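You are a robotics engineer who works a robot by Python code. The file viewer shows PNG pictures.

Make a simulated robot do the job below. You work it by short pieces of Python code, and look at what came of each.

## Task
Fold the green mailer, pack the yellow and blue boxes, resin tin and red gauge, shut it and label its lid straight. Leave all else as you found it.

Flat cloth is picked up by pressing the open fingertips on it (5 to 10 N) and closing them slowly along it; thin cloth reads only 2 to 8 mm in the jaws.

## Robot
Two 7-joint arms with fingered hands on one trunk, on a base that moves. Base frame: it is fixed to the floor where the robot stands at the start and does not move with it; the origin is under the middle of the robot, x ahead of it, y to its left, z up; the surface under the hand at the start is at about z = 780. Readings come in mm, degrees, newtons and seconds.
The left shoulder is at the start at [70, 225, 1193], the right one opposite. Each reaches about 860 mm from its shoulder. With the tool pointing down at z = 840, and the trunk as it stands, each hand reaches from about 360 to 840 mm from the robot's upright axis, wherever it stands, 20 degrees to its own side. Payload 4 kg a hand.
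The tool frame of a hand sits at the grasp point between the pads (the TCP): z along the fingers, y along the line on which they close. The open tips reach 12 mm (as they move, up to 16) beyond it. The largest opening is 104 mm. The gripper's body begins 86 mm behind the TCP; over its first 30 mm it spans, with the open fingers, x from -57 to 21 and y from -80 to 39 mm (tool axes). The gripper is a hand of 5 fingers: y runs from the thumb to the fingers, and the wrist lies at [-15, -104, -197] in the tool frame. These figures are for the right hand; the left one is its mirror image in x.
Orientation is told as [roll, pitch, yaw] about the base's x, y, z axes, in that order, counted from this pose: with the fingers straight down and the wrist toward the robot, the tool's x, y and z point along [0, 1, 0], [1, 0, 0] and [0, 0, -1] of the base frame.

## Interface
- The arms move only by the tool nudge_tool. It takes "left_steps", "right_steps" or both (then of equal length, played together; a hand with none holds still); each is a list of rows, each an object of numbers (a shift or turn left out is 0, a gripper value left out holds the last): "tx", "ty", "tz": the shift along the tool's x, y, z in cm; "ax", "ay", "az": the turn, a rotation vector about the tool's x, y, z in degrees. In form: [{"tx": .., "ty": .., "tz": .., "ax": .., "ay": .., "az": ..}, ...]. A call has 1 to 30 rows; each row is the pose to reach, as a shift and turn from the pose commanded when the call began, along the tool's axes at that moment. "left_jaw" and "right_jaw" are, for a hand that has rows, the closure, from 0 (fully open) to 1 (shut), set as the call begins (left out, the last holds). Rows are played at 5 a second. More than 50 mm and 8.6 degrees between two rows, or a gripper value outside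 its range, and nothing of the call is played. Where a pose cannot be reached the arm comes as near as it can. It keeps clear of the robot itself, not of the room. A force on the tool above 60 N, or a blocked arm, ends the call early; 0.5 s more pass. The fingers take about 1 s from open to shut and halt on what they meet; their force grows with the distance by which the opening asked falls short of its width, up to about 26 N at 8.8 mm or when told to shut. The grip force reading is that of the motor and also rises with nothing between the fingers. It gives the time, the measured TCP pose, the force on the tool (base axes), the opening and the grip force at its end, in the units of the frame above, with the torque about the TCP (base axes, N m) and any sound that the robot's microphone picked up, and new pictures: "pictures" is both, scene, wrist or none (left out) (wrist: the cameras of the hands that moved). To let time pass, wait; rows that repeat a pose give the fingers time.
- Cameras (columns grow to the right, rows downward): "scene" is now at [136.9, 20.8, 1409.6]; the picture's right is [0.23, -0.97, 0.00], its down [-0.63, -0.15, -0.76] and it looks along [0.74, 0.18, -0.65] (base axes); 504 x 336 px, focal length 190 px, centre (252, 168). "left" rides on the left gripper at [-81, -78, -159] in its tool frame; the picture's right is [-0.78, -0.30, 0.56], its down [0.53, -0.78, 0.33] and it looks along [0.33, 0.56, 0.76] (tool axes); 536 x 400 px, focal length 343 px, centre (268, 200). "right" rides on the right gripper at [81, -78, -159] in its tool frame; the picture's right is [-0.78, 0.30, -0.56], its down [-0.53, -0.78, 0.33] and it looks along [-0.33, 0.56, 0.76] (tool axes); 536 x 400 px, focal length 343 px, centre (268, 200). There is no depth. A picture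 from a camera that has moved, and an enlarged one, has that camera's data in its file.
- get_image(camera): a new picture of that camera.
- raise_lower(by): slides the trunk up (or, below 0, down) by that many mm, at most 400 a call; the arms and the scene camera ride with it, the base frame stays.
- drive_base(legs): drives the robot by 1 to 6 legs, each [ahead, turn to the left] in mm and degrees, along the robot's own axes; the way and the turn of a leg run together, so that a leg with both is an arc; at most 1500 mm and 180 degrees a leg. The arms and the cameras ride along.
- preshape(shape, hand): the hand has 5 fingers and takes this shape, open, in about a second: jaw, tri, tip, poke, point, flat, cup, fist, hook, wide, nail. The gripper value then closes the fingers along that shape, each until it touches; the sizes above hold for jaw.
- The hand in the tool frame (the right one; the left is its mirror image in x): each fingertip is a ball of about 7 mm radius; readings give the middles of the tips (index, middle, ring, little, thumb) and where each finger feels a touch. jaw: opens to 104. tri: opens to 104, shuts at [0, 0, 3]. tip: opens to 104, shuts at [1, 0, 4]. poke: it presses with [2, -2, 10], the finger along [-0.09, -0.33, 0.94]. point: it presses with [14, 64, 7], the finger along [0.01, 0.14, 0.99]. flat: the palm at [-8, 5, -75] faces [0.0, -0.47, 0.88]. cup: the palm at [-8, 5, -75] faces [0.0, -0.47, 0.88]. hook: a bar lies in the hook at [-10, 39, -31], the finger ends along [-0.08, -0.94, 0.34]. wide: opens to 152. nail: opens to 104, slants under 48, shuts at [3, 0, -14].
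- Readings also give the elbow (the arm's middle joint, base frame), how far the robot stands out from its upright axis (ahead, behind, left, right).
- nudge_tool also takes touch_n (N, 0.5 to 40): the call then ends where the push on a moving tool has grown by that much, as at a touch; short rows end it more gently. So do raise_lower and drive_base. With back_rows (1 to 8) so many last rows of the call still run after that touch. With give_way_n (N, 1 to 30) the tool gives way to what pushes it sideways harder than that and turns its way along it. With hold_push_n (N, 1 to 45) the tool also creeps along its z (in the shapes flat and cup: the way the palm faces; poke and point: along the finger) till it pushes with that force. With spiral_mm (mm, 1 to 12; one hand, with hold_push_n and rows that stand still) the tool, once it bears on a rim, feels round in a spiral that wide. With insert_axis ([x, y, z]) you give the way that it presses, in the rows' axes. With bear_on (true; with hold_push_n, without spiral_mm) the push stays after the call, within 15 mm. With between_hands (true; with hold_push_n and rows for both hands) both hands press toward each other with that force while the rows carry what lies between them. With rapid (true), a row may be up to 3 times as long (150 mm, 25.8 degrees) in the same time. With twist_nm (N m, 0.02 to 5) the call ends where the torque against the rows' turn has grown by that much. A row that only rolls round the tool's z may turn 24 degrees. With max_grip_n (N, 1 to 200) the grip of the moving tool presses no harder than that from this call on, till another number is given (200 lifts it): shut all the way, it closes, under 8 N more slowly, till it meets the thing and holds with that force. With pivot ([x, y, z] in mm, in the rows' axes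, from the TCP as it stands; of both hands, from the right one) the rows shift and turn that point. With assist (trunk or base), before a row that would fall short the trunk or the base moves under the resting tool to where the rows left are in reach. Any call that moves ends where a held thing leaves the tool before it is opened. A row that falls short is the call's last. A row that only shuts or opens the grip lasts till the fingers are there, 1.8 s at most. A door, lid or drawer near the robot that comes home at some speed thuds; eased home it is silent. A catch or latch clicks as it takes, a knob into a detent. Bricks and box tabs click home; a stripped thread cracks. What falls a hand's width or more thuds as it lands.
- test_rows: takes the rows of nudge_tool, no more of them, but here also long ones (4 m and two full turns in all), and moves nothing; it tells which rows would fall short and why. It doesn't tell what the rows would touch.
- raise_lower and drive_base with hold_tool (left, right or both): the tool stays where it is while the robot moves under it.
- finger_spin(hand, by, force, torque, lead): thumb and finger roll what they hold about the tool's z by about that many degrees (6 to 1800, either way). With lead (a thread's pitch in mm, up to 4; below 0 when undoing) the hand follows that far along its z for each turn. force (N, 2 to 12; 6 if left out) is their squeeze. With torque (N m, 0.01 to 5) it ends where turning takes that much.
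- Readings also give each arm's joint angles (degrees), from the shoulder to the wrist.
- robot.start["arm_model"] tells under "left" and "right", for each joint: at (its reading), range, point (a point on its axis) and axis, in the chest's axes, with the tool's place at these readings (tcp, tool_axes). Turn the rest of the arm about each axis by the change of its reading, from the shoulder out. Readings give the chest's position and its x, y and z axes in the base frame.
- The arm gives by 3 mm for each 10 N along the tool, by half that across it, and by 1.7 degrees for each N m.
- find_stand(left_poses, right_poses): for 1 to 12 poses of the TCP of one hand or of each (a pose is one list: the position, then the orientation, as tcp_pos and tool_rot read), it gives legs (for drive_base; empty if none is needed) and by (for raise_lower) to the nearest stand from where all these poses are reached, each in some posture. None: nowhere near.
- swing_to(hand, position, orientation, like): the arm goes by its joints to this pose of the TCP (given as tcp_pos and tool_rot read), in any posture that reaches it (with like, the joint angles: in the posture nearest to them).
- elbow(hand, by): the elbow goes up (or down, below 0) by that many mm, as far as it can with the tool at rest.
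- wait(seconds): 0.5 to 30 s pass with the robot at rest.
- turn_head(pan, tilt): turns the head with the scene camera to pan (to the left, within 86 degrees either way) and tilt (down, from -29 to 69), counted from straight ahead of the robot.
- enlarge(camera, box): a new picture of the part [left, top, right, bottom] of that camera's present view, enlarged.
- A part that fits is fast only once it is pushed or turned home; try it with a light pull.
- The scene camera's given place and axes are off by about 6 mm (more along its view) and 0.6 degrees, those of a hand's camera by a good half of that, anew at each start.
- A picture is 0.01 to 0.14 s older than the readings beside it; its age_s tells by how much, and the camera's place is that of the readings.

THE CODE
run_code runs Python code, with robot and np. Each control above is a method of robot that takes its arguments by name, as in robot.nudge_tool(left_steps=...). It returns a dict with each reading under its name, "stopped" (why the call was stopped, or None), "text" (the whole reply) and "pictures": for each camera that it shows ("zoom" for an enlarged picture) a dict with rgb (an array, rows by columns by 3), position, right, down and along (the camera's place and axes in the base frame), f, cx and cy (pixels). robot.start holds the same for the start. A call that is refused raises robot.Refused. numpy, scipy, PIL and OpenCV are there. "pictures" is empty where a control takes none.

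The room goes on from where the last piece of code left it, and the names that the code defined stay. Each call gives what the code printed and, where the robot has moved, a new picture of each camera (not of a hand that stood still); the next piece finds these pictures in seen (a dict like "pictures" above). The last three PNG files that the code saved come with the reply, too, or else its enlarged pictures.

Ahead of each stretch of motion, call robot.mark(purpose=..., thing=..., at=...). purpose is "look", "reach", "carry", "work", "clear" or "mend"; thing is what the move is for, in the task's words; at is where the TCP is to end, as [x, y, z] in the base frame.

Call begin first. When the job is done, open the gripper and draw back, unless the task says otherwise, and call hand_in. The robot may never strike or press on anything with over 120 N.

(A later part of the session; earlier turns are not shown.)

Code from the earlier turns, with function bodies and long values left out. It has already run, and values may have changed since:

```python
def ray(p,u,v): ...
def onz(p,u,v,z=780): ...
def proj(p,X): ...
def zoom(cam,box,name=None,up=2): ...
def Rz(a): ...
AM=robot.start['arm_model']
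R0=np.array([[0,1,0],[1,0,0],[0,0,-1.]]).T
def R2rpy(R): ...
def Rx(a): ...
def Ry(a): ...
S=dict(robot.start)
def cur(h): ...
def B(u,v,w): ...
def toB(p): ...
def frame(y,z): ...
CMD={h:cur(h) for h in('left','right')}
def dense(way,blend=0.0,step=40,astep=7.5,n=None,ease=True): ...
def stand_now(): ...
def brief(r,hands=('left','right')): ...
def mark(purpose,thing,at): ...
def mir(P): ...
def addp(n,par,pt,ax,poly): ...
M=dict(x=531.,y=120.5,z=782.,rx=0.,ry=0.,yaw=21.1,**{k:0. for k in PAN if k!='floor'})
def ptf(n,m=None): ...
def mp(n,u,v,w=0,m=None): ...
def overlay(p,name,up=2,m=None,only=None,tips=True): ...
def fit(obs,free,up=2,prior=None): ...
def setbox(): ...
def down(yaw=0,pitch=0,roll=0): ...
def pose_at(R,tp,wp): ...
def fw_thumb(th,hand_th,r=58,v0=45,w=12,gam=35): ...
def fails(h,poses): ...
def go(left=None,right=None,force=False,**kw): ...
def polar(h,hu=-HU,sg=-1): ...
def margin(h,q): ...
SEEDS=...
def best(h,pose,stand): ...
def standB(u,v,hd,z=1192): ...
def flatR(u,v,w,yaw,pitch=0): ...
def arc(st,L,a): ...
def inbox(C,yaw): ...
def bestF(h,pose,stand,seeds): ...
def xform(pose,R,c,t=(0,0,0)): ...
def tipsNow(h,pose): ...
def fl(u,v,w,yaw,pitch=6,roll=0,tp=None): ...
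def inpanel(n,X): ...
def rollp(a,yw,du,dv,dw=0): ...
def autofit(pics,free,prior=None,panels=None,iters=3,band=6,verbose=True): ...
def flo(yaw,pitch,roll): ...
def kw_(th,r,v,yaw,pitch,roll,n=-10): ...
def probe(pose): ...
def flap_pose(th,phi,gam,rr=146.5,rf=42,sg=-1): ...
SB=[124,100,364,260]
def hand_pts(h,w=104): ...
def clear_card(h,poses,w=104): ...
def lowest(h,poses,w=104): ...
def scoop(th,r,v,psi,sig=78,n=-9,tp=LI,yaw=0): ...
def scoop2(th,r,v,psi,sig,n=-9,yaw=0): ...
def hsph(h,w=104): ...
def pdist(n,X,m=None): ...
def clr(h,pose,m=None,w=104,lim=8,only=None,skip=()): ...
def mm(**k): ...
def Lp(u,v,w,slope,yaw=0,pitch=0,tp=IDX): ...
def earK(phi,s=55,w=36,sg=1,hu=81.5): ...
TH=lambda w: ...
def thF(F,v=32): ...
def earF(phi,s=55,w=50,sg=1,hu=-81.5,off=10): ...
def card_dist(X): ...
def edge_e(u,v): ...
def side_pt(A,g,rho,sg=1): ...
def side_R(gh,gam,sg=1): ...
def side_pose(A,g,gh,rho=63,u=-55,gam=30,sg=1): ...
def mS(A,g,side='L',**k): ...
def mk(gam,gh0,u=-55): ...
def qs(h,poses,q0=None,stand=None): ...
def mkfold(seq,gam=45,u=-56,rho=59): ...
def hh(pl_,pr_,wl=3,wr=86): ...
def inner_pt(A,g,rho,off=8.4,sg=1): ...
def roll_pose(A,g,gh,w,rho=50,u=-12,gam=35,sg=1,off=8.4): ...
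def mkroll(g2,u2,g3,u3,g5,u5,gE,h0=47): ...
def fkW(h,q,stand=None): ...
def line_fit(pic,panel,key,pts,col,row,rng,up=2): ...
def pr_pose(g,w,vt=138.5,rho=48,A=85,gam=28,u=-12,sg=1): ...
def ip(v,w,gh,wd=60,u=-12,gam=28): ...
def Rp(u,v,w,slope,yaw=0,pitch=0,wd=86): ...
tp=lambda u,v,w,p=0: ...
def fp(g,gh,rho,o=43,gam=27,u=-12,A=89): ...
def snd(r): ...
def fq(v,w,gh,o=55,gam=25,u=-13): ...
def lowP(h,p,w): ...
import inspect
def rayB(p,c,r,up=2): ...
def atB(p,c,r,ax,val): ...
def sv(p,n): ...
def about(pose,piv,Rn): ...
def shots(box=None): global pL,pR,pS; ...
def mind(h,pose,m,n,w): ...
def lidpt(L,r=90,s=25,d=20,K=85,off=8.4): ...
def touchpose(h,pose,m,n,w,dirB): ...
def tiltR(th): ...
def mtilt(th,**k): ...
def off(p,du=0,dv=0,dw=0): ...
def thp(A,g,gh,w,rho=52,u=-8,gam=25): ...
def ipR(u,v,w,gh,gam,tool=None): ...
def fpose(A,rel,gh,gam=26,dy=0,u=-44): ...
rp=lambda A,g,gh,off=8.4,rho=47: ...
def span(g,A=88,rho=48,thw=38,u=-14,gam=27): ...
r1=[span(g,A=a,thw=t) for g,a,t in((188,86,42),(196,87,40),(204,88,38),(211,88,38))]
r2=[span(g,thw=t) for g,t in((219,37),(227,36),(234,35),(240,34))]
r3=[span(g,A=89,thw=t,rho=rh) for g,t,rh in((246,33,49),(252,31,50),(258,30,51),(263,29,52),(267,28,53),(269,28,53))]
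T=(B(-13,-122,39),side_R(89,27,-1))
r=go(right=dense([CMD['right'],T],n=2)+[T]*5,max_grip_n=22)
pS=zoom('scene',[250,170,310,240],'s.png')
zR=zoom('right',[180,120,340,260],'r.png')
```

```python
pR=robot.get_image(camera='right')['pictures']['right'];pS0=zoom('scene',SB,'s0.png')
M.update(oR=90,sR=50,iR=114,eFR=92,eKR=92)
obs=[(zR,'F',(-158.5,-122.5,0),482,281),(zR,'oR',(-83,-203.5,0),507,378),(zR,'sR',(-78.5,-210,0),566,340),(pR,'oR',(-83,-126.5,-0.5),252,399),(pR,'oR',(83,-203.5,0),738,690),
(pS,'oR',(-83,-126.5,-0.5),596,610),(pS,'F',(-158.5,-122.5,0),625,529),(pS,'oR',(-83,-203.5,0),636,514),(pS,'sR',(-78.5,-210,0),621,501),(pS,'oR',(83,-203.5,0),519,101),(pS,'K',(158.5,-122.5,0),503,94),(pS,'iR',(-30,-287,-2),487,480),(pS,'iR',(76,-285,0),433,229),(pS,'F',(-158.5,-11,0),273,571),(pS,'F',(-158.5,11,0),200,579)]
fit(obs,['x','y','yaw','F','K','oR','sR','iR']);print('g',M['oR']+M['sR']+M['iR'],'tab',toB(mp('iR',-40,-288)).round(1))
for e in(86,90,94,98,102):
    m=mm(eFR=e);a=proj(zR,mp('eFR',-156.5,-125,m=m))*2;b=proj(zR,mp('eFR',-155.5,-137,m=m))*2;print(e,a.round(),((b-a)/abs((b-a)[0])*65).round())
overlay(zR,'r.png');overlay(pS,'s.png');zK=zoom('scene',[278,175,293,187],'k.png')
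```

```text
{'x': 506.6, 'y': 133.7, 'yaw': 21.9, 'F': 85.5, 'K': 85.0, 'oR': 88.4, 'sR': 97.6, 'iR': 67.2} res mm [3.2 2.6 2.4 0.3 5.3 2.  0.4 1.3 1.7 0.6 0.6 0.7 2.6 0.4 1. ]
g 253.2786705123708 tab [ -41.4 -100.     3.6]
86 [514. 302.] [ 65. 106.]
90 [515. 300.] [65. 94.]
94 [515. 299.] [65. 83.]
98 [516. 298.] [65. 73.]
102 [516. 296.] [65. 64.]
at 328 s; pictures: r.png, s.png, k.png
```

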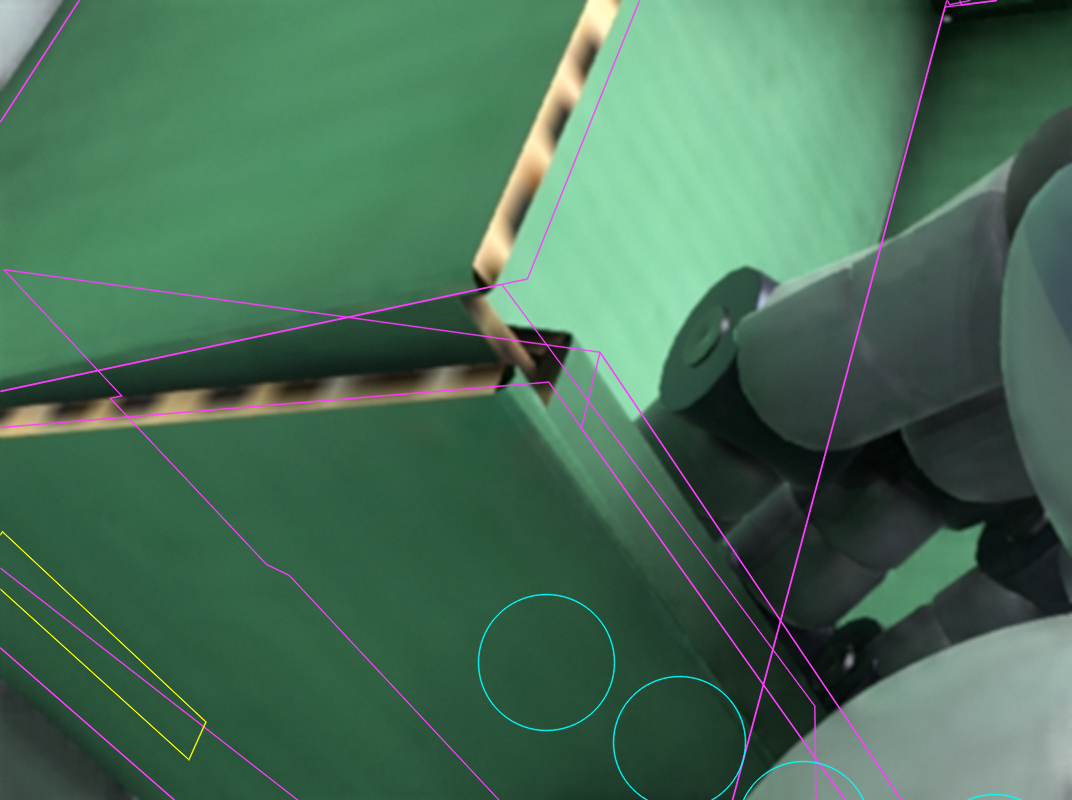

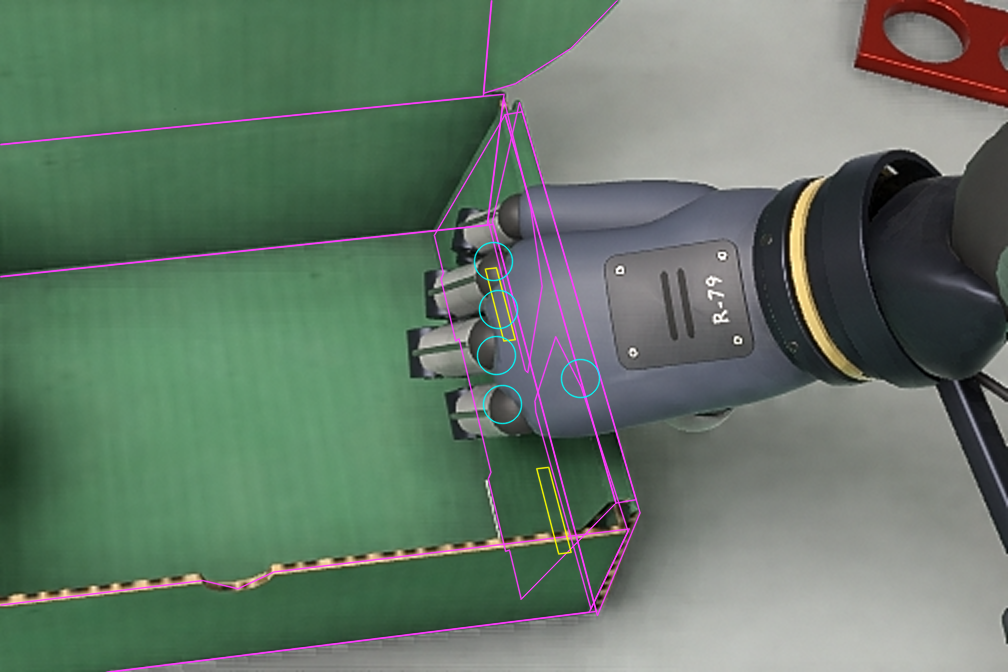

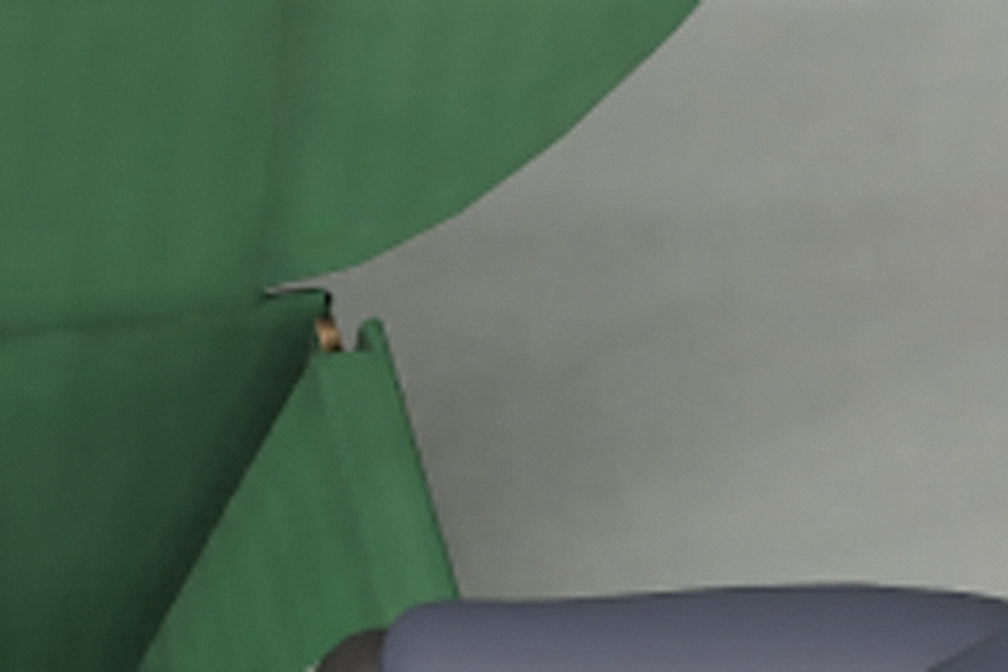

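```python
setbox()
thumbP=cur('right')[0]+cur('right')[1]@np.array(S['right_fingertips'][4])
rows=[about(CMD['right'],thumbP,side_R(g,27,-1)) for g in(85,81,77,74)]
rows=[off(p,0,-d,0) for p,d in zip(rows,(0.5,1,2,3))]
print([toB(p[0]).round(1) for p in rows])
mark('work','green mailer right inner wall',rows[-1][0])
r=go(right=rows+[rows[-1]]*4,max_grip_n=16);print(snd(r))
print(tipsNow('right',cur('right')).round(0))
pS=zoom('scene',[250,170,310,240],'s.png');zR=zoom('right',[180,120,340,260],'r.png')
```

```text
[array([ -11.8, -122. ,   39.8]), array([ -11.8, -122.6,   40.7]), array([ -11.8, -123.9,   41.5]), array([ -11.8, -125.1,   42.1])]
t 329.6 stopped: None
   right_force: [-1.6, 6.6, 0.9]
   right_mean force: [-1.79, 6.34, 0.35]
   right_wrist_torque: [-0.29, -0.12, 0.23]
   right_grip_width: 17.2
   right_grasp_force: 15.7
   right_fingertips: [[7.0, 13.5, 3.4], [-9.8, 14.9, 3.1], [-27.2, 15.2, 1.1], [-42.5, 15.0, -12.4], [-1.1, -13.5, 1.6]]
   right_touch: [[6.2, 9.7, 3.0], [-11.5, 9.9, 3.4], [-27.7, 10.6, 0.4], [-42.1, 11.2, -12.5], [-0.2, -8.7, 3.0]]
   right_joint angles: [-6.3, 37.9, -6.6, 115.8, 78.6, -58.4, -80.4]
   right joints allow a turn about the tool's z of: [80.0, -230.0]
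   right tcpB [ -13.8 -122.8   40.2] cmd err [-2.   2.2 -1.9] 1.2
[]
[[ -19. -108.   38.]
 [  -4. -109.   46.]
 [  11. -111.   55.]
 [  19. -116.   73.]
 [ -12. -136.   36.]]
at 330 s; pictures: scene, right, s.png, r.png
```

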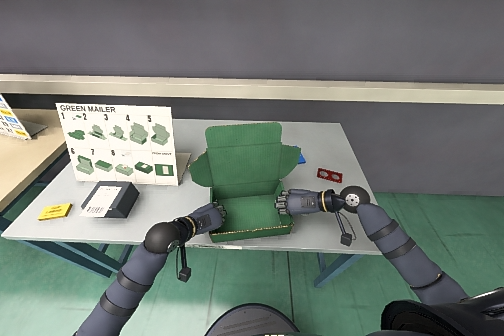

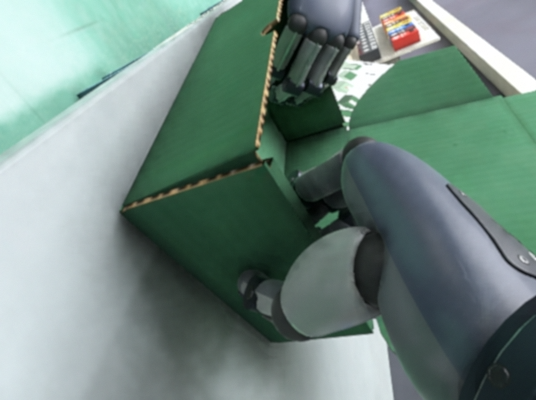

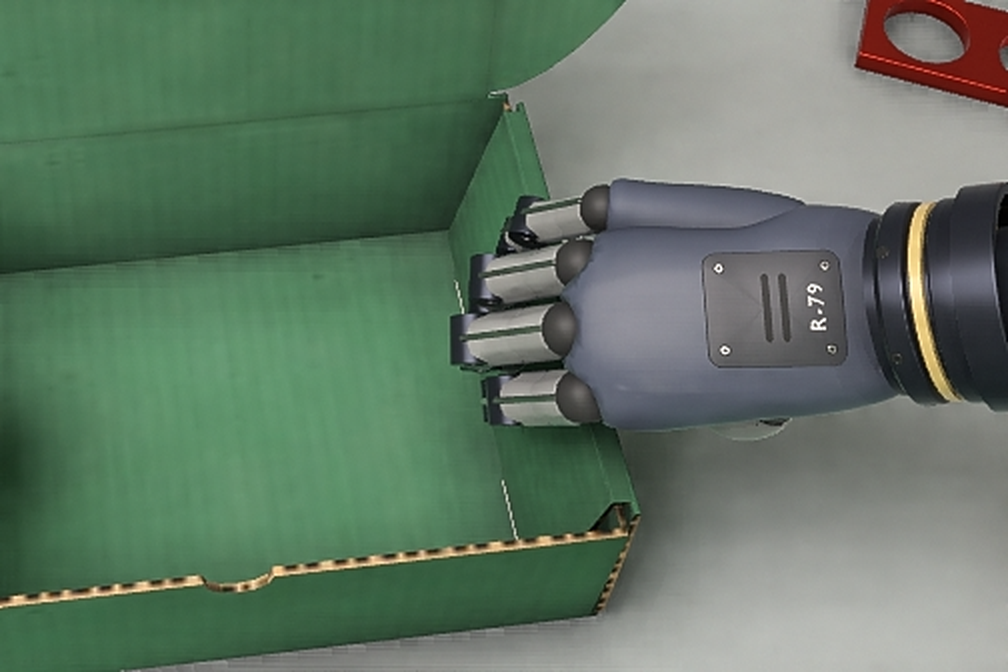

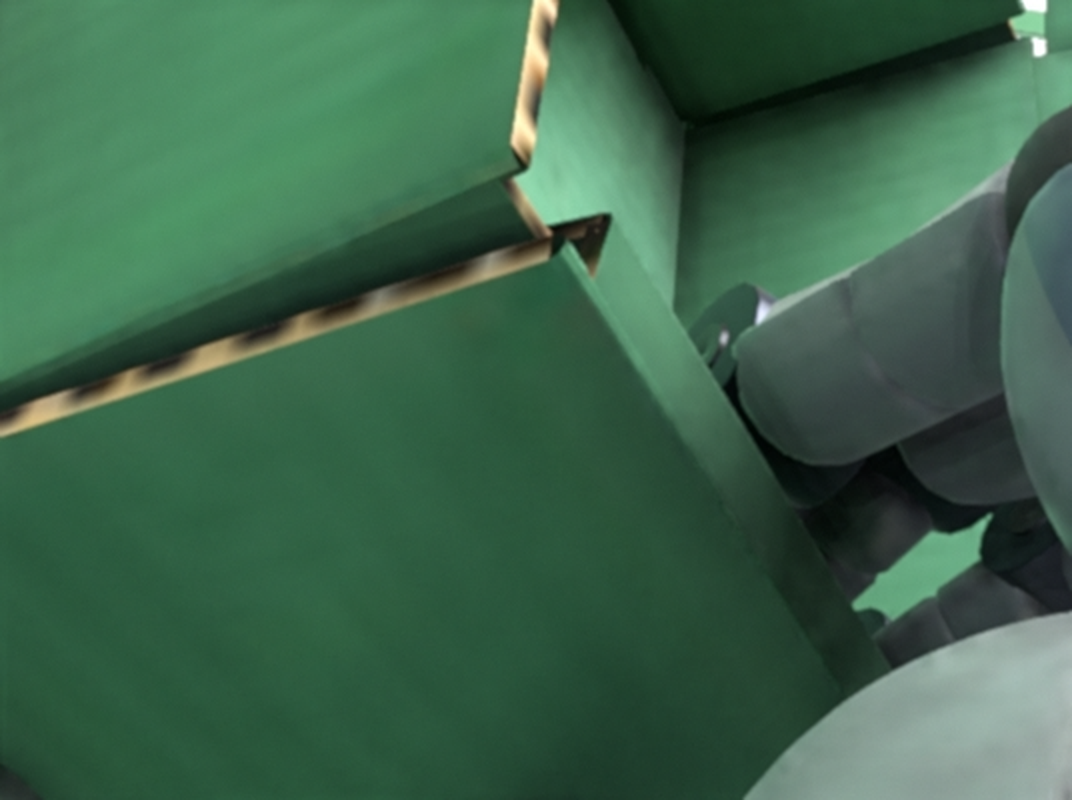

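```python
pR=robot.get_image(camera='right')['pictures']['right']
obs=[(zR,'F',(-158.5,-122.5,0),521,160),(zR,'oR',(-83,-203.5,0),558,246),(zR,'sR',(-78.5,-210,0),607,218),(pR,'oR',(-83,-126.5,-0.5),242,421),
(pS,'oR',(-83,-126.5,-0.5),599,613),(pS,'F',(-158.5,-122.5,0),627,533),(pS,'oR',(-83,-203.5,0),638,517),(pS,'sR',(-78.5,-210,0),612,502),(pS,'oR',(83,-203.5,0),522,104),(pS,'K',(158.5,-122.5,0),506,96),(pS,'iR',(-30,-287,-2),503,481),(pS,'iR',(76,-285,0),448,229),(pS,'F',(-158.5,-11,0),275,573),(pS,'F',(-158.5,11,0),202,580)]
fit(obs,['x','y','yaw','F','K','oR','sR','iR']);print('g',M['oR']+M['sR']+M['iR'],'tab',toB(mp('iR',-40,-288)).round(1))
overlay(zR,'r.png');zK=zoom('scene',[284,212,299,231],'k.png');zK2=zoom('scene',[274,174,290,206],'k2.png')
```

```text
{'x': 507.7, 'y': 133.5, 'yaw': 21.5, 'F': 84.9, 'K': 85.7, 'oR': 89.0, 'sR': 90.2, 'iR': 78.9} res mm [2.2 1.9 1.1 0.8 0.7 0.3 1.2 0.8 0.7 0.  1.2 2.4 0.3 0.5]
g 258.0516871358034 tab [ -39.8 -105.     2.8]
at 330 s; pictures: r.png, k.png, k2.png
```

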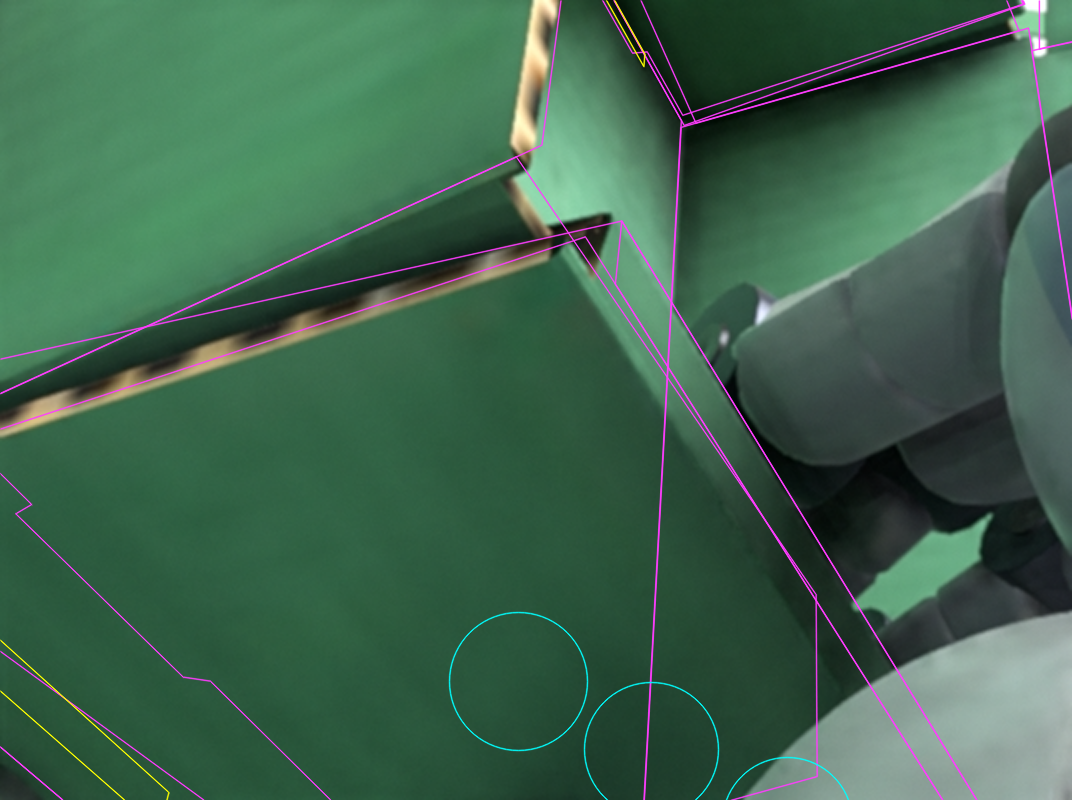

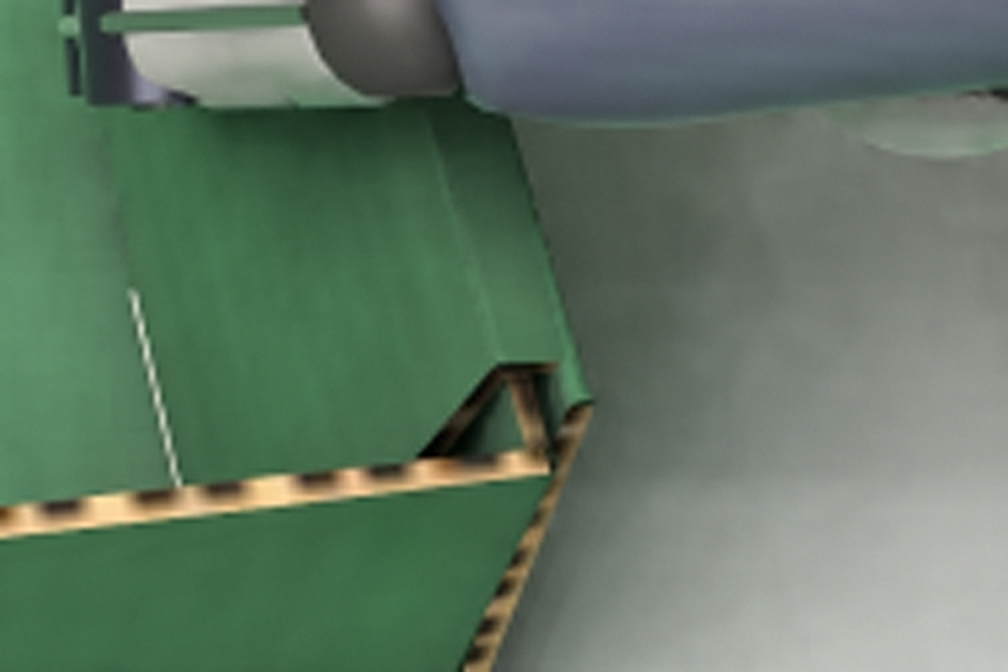

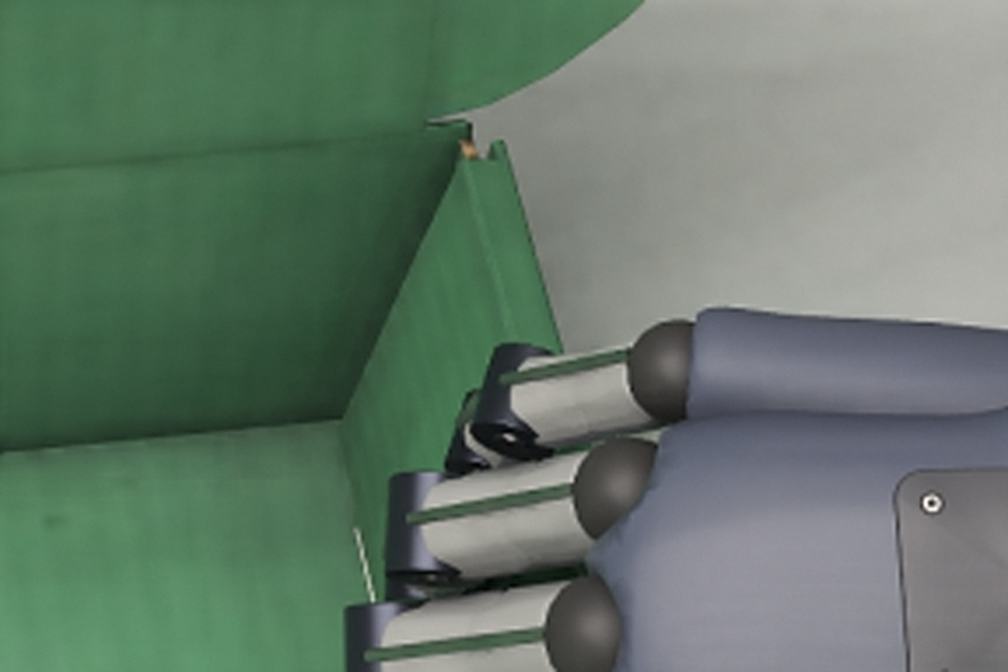

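```python
setbox()
thumbP=cur('right')[0]+cur('right')[1]@np.array(S['right_fingertips'][4])
rows=[off(about(CMD['right'],thumbP,side_R(g,27,-1)),0,-d,0) for g,d in((72,0.5),(70,1.5),(69,2.5))]
r=go(right=rows+[rows[-1]]*6,max_grip_n=26);print(snd(r))
print(tipsNow('right',cur('right')).round(0))
pS=zoom('scene',[250,170,310,240],'s.png');zR=zoom('right',[180,110,340,250],'r.png')
```

```text
t 331.6 stopped: None
   right_force: [-3.7, 6.6, 0.3]
   right_mean force: [-3.9, 6.63, 0.08]
   right_wrist_torque: [-0.54, -0.12, 0.46]
   right_grip_width: 11.3
   right_grasp_force: 26.0
   right_fingertips: [[5.5, 8.0, 3.4], [-10.8, 11.5, 1.5], [-26.4, 14.4, -0.4], [-41.8, 17.9, -11.7], [0.0, -10.3, 1.8]]
   right_touch: [[4.7, 4.0, 0.8], [-12.1, 5.4, 0.6], [-27.9, 8.8, -1.3], [-43.6, 17.1, -13.8], [-0.1, -6.1, 3.4]]
   right_joint angles: [-7.8, 37.1, -4.2, 113.1, 85.9, -58.2, -86.2]
   right joints allow a turn about the tool's z of: [80.0, -230.0]
   right tcpB [ -13.2 -124.8   41. ] cmd err [-1.4  2.8 -1.9] 1.8
[]
[[ -17. -115.   39.]
 [  -3. -115.   48.]
 [  10. -115.   57.]
 [  19. -117.   74.]
 [ -12. -134.   36.]]
at 332 s; pictures: scene, right, s.png, r.png
```

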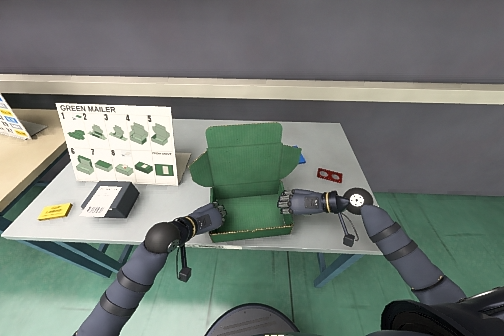

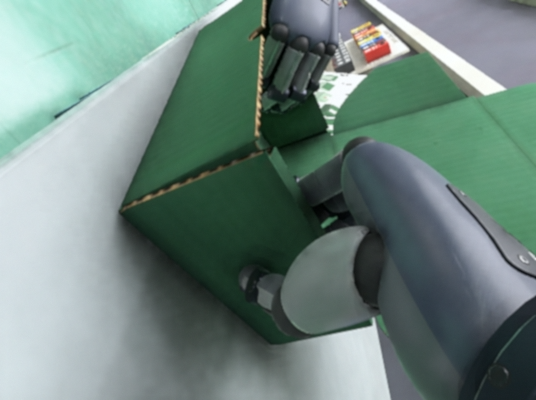

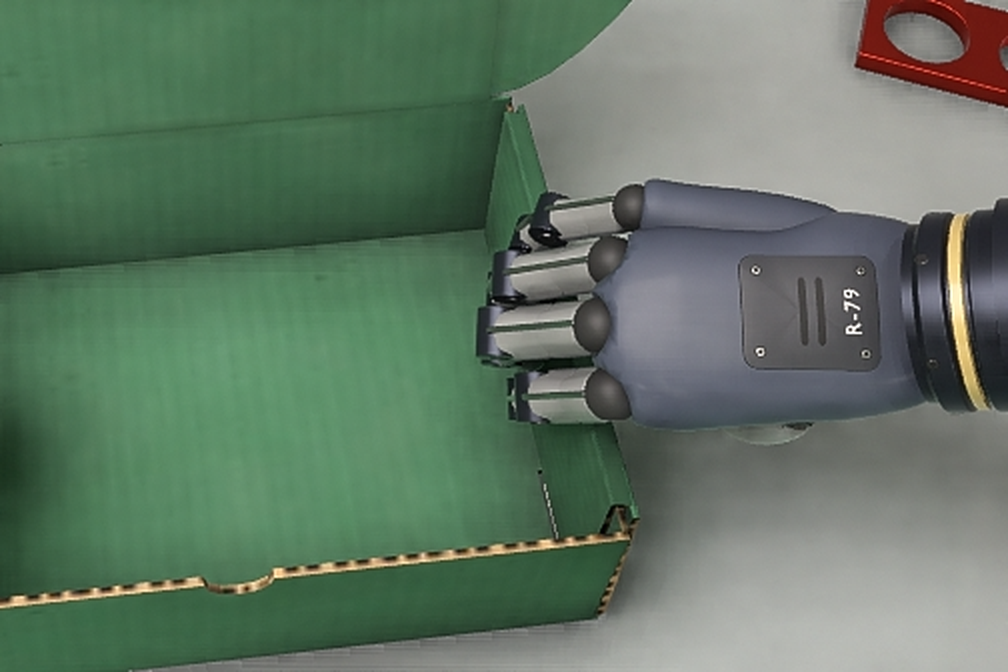

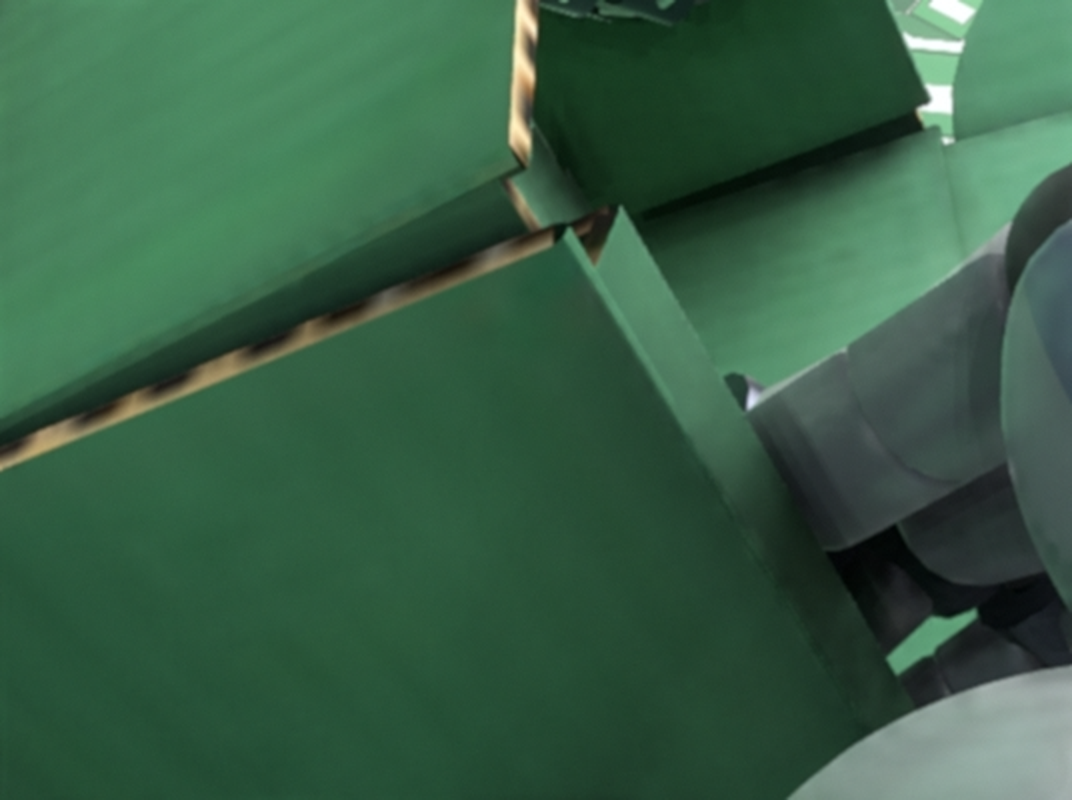

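```python
rows=[(B(-13,v,w),side_R(g,27,-1)) for g,v,w in((75,-126,40.5),(81,-125.5,38),(87,-125,35.5),(92,-124.5,33),(94,-124.5,31))]
mark('work','green mailer right inner wall',rows[-1][0])
r=go(right=rows+[rows[-1]],max_grip_n=18);print(snd(r))
print(tipsNow('right',cur('right')).round(0))
pS=zoom('scene',[250,170,310,240],'s.png');zR=zoom('right',[180,110,340,250],'r.png')
```

```text
t 333.1 stopped: None
   right_force: [0.1, 0.0, 14.1]
   right_wrist_torque: [0.02, -0.04, 0.04]
   right_grip_width: 11.2
   right_grasp_force: 17.8
   right_fingertips: [[5.9, 8.1, 2.3], [-10.3, 7.7, 0.8], [-27.2, 9.4, -2.5], [-42.3, 10.6, -12.0], [0.9, -10.6, 1.9]]
   right_touch: [[5.7, 4.0, 3.0], [-9.3, 3.1, 1.1], -, -, [0.2, -5.7, 2.3]]
   right_joint angles: [1.6, 39.2, -17.3, 122.7, 53.6, -67.5, -63.5]
   right joints allow a turn about the tool's z of: [70.0, -220.0]
   heard: click, click
   right tcpB [ -12.1 -122.1   37.4] cmd err [0.9 2.4 6.4] 0.3
['heard: click, click']
[[ -16. -114.   32.]
 [  -3. -114.   41.]
 [  11. -112.   51.]
 [  20. -110.   66.]
 [ -12. -133.   36.]]
at 333 s; pictures: scene, right, s.png, r.png
```

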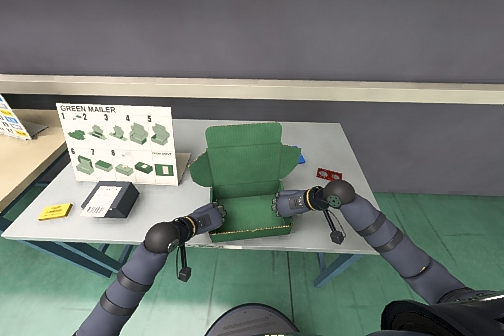

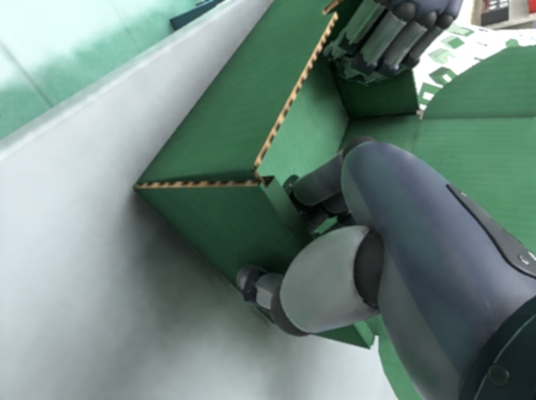

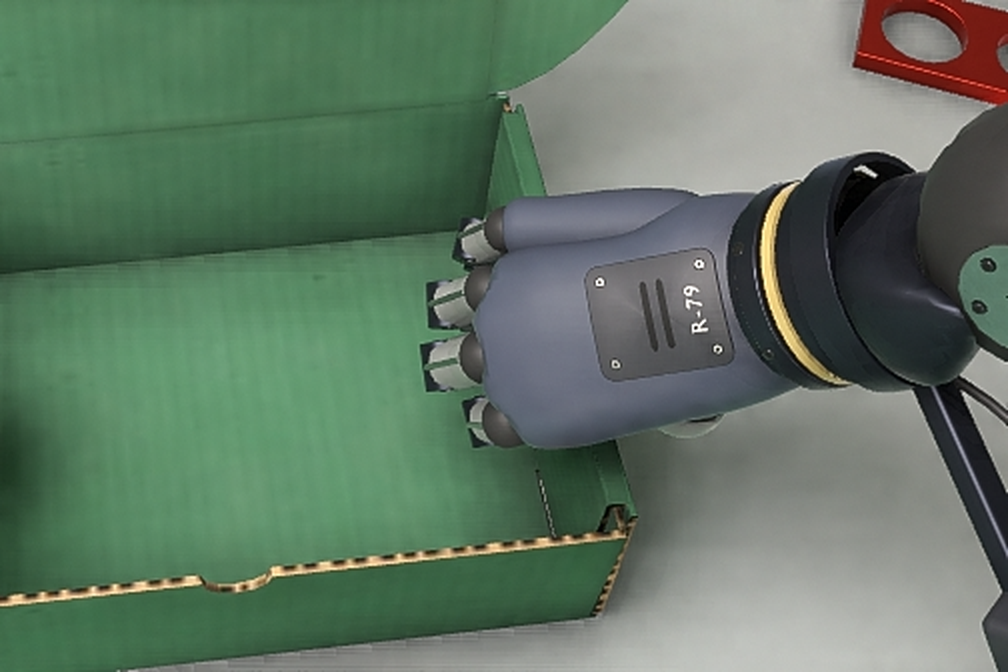

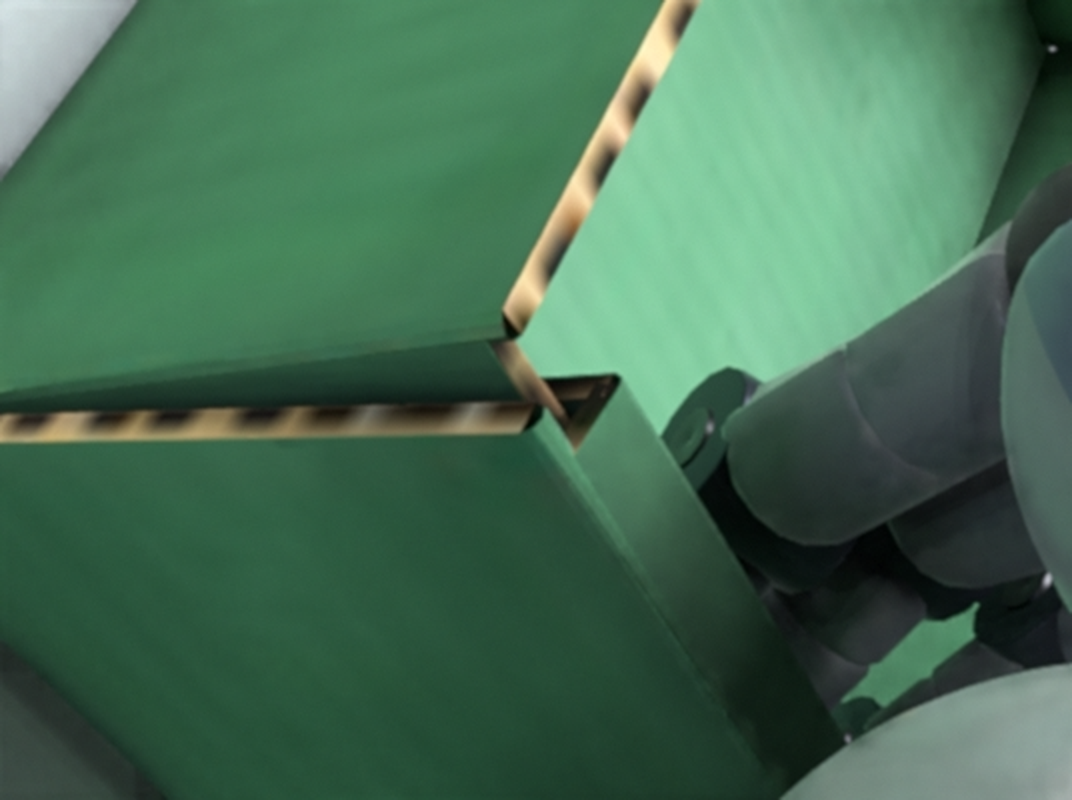

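```python
M.update(oR=90,sR=85,iR=95,eFR=90,eKR=90)
zY=zoom('scene',[20,170,150,240],'y.png');zB=zoom('scene',[262,118,352,190],'b.png')
print(np.round(AM['right']['point'],1));print(S['stands out'],S['chest position'],S['robot x, y, heading'])
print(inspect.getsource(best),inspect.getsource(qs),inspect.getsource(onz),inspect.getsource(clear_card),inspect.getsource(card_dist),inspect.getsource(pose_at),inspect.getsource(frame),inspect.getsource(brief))
```

```text
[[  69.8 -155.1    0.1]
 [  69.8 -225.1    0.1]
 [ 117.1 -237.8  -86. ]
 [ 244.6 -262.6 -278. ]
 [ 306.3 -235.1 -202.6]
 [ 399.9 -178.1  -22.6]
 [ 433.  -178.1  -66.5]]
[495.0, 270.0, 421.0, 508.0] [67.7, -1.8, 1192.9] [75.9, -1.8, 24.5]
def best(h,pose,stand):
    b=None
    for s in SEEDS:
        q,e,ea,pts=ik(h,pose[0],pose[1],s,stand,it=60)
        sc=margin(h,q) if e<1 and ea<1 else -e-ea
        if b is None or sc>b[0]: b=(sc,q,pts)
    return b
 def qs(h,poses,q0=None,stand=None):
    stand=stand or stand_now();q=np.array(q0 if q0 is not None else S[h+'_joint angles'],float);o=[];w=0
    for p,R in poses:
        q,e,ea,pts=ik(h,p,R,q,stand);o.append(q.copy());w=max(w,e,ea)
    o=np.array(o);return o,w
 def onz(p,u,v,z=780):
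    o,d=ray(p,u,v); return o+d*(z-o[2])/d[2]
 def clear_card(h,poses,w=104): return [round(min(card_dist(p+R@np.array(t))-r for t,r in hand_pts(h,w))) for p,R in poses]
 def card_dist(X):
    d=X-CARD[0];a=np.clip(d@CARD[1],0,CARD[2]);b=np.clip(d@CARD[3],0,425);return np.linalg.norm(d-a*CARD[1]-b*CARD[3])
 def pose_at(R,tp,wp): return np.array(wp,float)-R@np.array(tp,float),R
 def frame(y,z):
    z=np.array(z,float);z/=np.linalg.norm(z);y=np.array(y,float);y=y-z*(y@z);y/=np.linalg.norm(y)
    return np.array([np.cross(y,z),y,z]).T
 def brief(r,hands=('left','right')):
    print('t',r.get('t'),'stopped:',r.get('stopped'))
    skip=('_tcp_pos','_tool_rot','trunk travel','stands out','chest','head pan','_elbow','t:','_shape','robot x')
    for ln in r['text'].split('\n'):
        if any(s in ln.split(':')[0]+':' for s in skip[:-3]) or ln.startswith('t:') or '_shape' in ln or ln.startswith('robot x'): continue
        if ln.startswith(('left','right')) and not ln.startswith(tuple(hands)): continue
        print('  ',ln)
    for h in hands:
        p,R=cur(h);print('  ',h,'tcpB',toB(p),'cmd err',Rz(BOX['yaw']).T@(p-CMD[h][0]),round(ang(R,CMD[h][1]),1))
at 333 s; pictures: y.png, b.png
```

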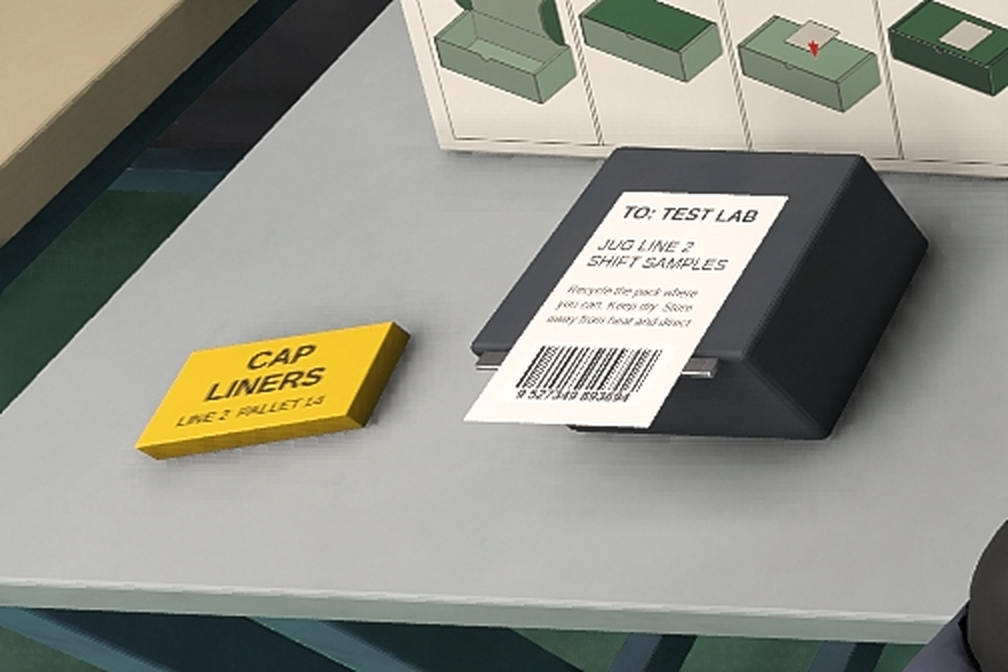

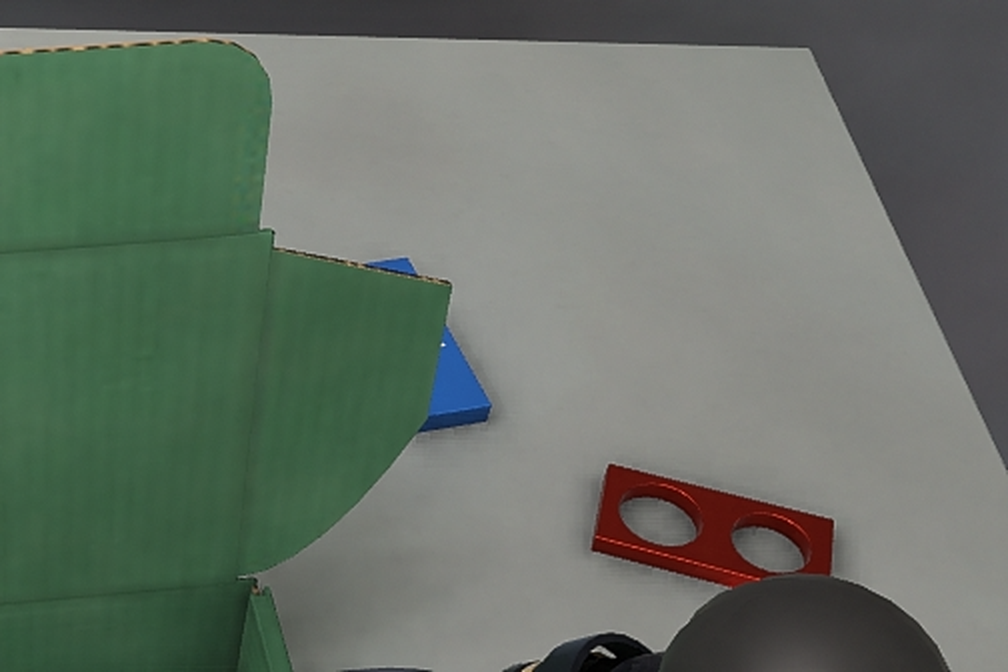

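```python
def Z(p,c,r,z): return onz(p,c/2,r/2,z)
T0=780.6
bot=[Z(zY,*q,T0) for q in((411,336),(363,428),(157,459))]
def height(p,top,botp):
    o,d=ray(p,top[0]/2,top[1]/2);t=((botp-o)[:2]@d[:2])/(d[:2]@d[:2]);return (o+d*t)[2]-T0
print('yellow h',[round(height(zY,t,b),1) for t,b in zip(((394,321),(347,413),(136,446)),bot)])
Yc=np.array([Z(zY,*q,T0+13) for q in((192,351),(394,321),(347,413),(136,446))]);print(Yc.round(1),Yc.mean(0),[np.linalg.norm(Yc[i]-Yc[i-1]).round(1) for i in range(4)],np.degrees(np.arctan2(*(Yc[0]-Yc[3]+Yc[1]-Yc[2])[1::-1])),np.degrees(np.arctan2(*(Yc[0]-Yc[1]+Yc[3]-Yc[2])[1::-1])))
db=[Z(zY,*q,T0) for q in((829,438),(928,245))];print('disp h',height(zY,(742,358),db[0]),height(zY,(862,155),db[1]),np.round(db))
Gc=np.array([Z(zB,*q,T0+12) for q in((609,464),(835,519),(594,537))]);print('gauge',Gc.round(1),height(zB,(594,537),Z(zB,592,550,T0)))
print('blue',Z(zB,491,405,T0+11).round(1),Z(zB,408,258,T0+11).round(1),height(zB,(491,405),Z(zB,489,420,T0)))
print(np.linalg.norm(np.array(AM['right']['point'][3])-AM['right']['point'][1]),np.linalg.norm(np.array(AM['right']['point'][5])-AM['right']['point'][3]))
def topR(bear,pitch=0,roll=0):
    "tool y at world bearing; pitch tips fingers toward +y, roll about tool y"
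    return Rz(bear)@R0@Rx(-pitch)@Ry(roll)
def L6(p): return [float(x) for x in list(p[0])+list(R2rpy(p[1]))]
for nm,h,p in[('yellow','left',(Yc.mean(0),topR(0,0))),('yellow p15','left',(Yc.mean(0),topR(0,15))),('blue','right',(np.array([859,2,793.]),topR(118))),('blue r','right',(np.array([859,2,793.]),topR(118,0,25))),('tin','right',(np.array([1010,140,795.]),topR(25,0))),('tin p','right',(np.array([1010,140,795.]),topR(25,20))),('gauge','right',(np.array([775,-145,793.]),topR(5)))]:
    print(nm,np.round(p[1][:,2],2),robot.find_stand(**{h+'_poses':[L6(p)]})['text'].replace('\n',' | ')[:200])
```

```text
yellow h [np.float64(12.6), np.float64(11.9), np.float64(11.8)]
[[346.5 858.3 793.6]
 [383.6 781.  793.6]
 [339.4 759.5 793.6]
 [302.5 836.1 793.6]] [343.  808.7 793.6] [np.float64(49.2), np.float64(85.7), np.float64(49.1), np.float64(85.0)] 26.36604711250529 115.66031419727263
disp h 72.56022256658048 72.75585791745004 [[388. 550. 781.]
 [492. 574. 781.]]
gauge [[ 796.1  -95.9  792.6]
 [ 787.7 -194.9  792.6]
 [ 749.5  -90.6  792.6]] 8.44963234917418
blue [821.8 -40.6 791.6] [918.2   8.4 791.6] 9.943403759686817
330.6068662323879 310.6243712267278
yellow [ 0.  0. -1.] legs: [[0.0, 26.6], [167.7, 0.0], [0.0, -26.6]] | by: 0.0
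yellow p15 [ 0.3  0.  -1. ] legs: [[0.0, 63.4], [167.7, 0.0], [0.0, -63.4]] | by: 0.0
blue [ 0.  0. -1.] legs: [[0.0, -18.4], [237.2, 0.0], [0.0, 18.4]] | by: 0.0
blue r [-0.4 -0.2 -0.9] legs: [[300.0, 0.0]] | by: -100.0
tin [ 0.  0. -1.] legs: [[300.0, 0.0]] | by: 0.0
tin p [ 0.3  0.1 -0.9] legs: [[0.0, -18.4], [237.2, 0.0], [0.0, 18.4]] | by: 0.0
gauge [ 0.  0. -1.] legs: [] | by: 0.0
at 333 s; pictures: scene
```

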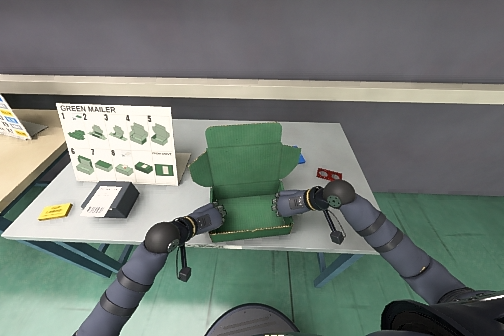

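```python
print(SEEDS)
st0=stand_now()
Yg=np.r_[Yc.mean(0)[:2],793.]
for rl in(0,-10,10,20):
    R=topR(26,0,rl);b=best('left',(Yg,R),st0);print('yellow',rl,R[:,2].round(2),round(b[0],1),b[1].round())
bx=np.array([559,154.]);ub=np.array([np.cos(np.radians(21.5)),np.sin(np.radians(21.5))]);vb=np.array([-ub[1],ub[0]])
for st in[(122,42,54.5,1193),(140,45,50,1193),(150,60,60,1193),(160,30,45,1193),(122,42,54.5,1100)]:
    print('stand',st)
    for nm,p in[('blue',(np.array([859,2,793.]),topR(118))),('blue-20',(np.array([859,2,793.]),topR(118,0,-20))),('tin',(np.array([1010,140,795.]),topR(20,0))),('tin p15',(np.array([1010,140,795.]),topR(20,15))),('gauge',(np.array([775,-145,793.]),topR(-5))),('place',(np.r_[bx+30*vb,806],topR(21.5))),('placeR',(np.r_[bx-55*vb,797],topR(21.5))),('over',(np.r_[bx-55*vb,920],topR(21.5)))]:
        b=best('right',p,st);print('   ',nm,round(b[0],1),b[1].round())
```

```text
[[20, 10, 0, 110, 0, -80, 0], [30, 30, -30, 100, 40, -70, 0], [40, 45, -50, 100, 50, -60, 0], [0, 5, 10, 120, -10, -80, 20], [50, 20, -20, 70, 30, -50, -40], [50, 60, -70, 90, 80, -50, 0]]
yellow 0 [ 0.  0. -1.] 37.6 [ 43.  55. -35.  40.  84. -46. -34.]
yellow -10 [ 0.1 -0.2 -1. ] 12.3 [ 55.  48. -33.  14.  93. -55. -52.]
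yellow 10 [-0.1  0.2 -1. ] 49.4 [ 50.  63. -64.  51.  83. -33. -16.]
yellow 20 [-0.1  0.3 -0.9] 57.2 [ 28.  36.  12.  59.  25. -55. -32.]
stand (122, 42, 54.5, 1193)
    blue 34.0 [  27.   70.  -38.   42.  122.  -81. -109.]
    blue-20 47.5 [ -18.   68.   12.   65.  116.  -64. -115.]
    tin 36.5 [ 41.  45.  -8.  38.  35. -49.   7.]
    tin p15 53.1 [ 27.  33.  21.  55.  17. -42.   0.]
    gauge 34.0 [  43.  110. -103.  110.   11.  -33.  126.]
    place 7.1 [  1.  51. -38. 137.   1. -96.  85.]
    placeR 4.1 [ 22.  81. -74. 140.   4. -78. 112.]
    over -54.4 [  -7.   51.    8.  140.   36. -109.   59.]
stand (140, 45, 50, 1193)
    blue 36.0 [  40.   71.  -58.   48.  128.  -76. -107.]
    blue-20 50.8 [ -10.   67.    3.   69.  113.  -63. -111.]
    tin 41.1 [ 42.  41. -11.  43.  31. -52.  10.]
    tin p15 56.3 [ 44.  59. -58.  58.  31. -29.  57.]
    gauge 31.0 [ 37. 106. -95. 113.  12. -37. 123.]
    place 7.9 [  5.  44. -43. 136.  -2. -99.  81.]
    placeR 3.9 [-27.  -2.  10. 140.  -9. -78.  18.]
    over -49.6 [  16.   67.  -27.  142.   41. -102.   81.]
stand (150, 60, 60, 1193)
    blue 33.8 [ -22.   69.   16.   55.  115.  -81. -106.]
    blue-20 34.4 [ -27.   48.   46.   73.   92.  -81. -112.]
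    tin 56.0 [ 23.  68. -31.  58.  58. -41.  30.]
    tin p15 67.3 [  5.  70. -21.  69.  28. -28.  62.]
    gauge 31.2 [-30.  10.  70. 113.  27. -72.   9.]
    place -17.1 [-24.  30. -15. 140. -14. -94.  66.]
    placeR -20.8 [-41.   2.  20. 141.  -2. -69.  29.]
    over -78.6 [ 19. 111. -50. 142.  56. -54.  93.]
stand (160, 30, 45, 1193)
    blue 40.8 [  45.   66.  -59.   54.  121.  -74. -101.]
    blue-20 52.6 [   4.   64.   -8.   74.  106.  -62. -105.]
    tin 42.2 [ 59.  46. -67.  44.  56. -42.  31.]
    tin p15 57.1 [ 36.  43. -29.  59.  21. -38.  38.]
    gauge 27.2 [ 31. 101. -83. 117.  16. -44. 118.]
    place 11.7 [-14.  -2. -18. 132. -28. -88.  31.]
    placeR 5.7 [ -2.  52. -41. 138.  -1. -90.  81.]
    over -39.9 [   6.  -21.    5.  142.  -36. -111.   -8.]
stand (122, 42, 54.5, 1100)
    blue 32.0 [  43.   83.  -58.   54.  132.  -81. -103.]
    blue-20 37.5 [ -29.   69.   34.   74.  110.  -73. -103.]
    tin 49.5 [ 42.  50.  -7.  51.  35. -63.  11.]
    tin p15 65.2 [ 30.  65. -26.  67.  38. -42.  38.]
    gauge 23.6 [ 47. 123. -93. 118.  35. -34. 100.]
    place -23.2 [   0.   -5.   -0.  142.  -27. -111.   16.]
    placeR -45.8 [  -5.    9.   20.  141.    2. -111.   17.]
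    over -50.1 [  10.   81.    4.  142.   70. -105.   78.]
at 333 s; pictures: none, as the robot has not moved
```

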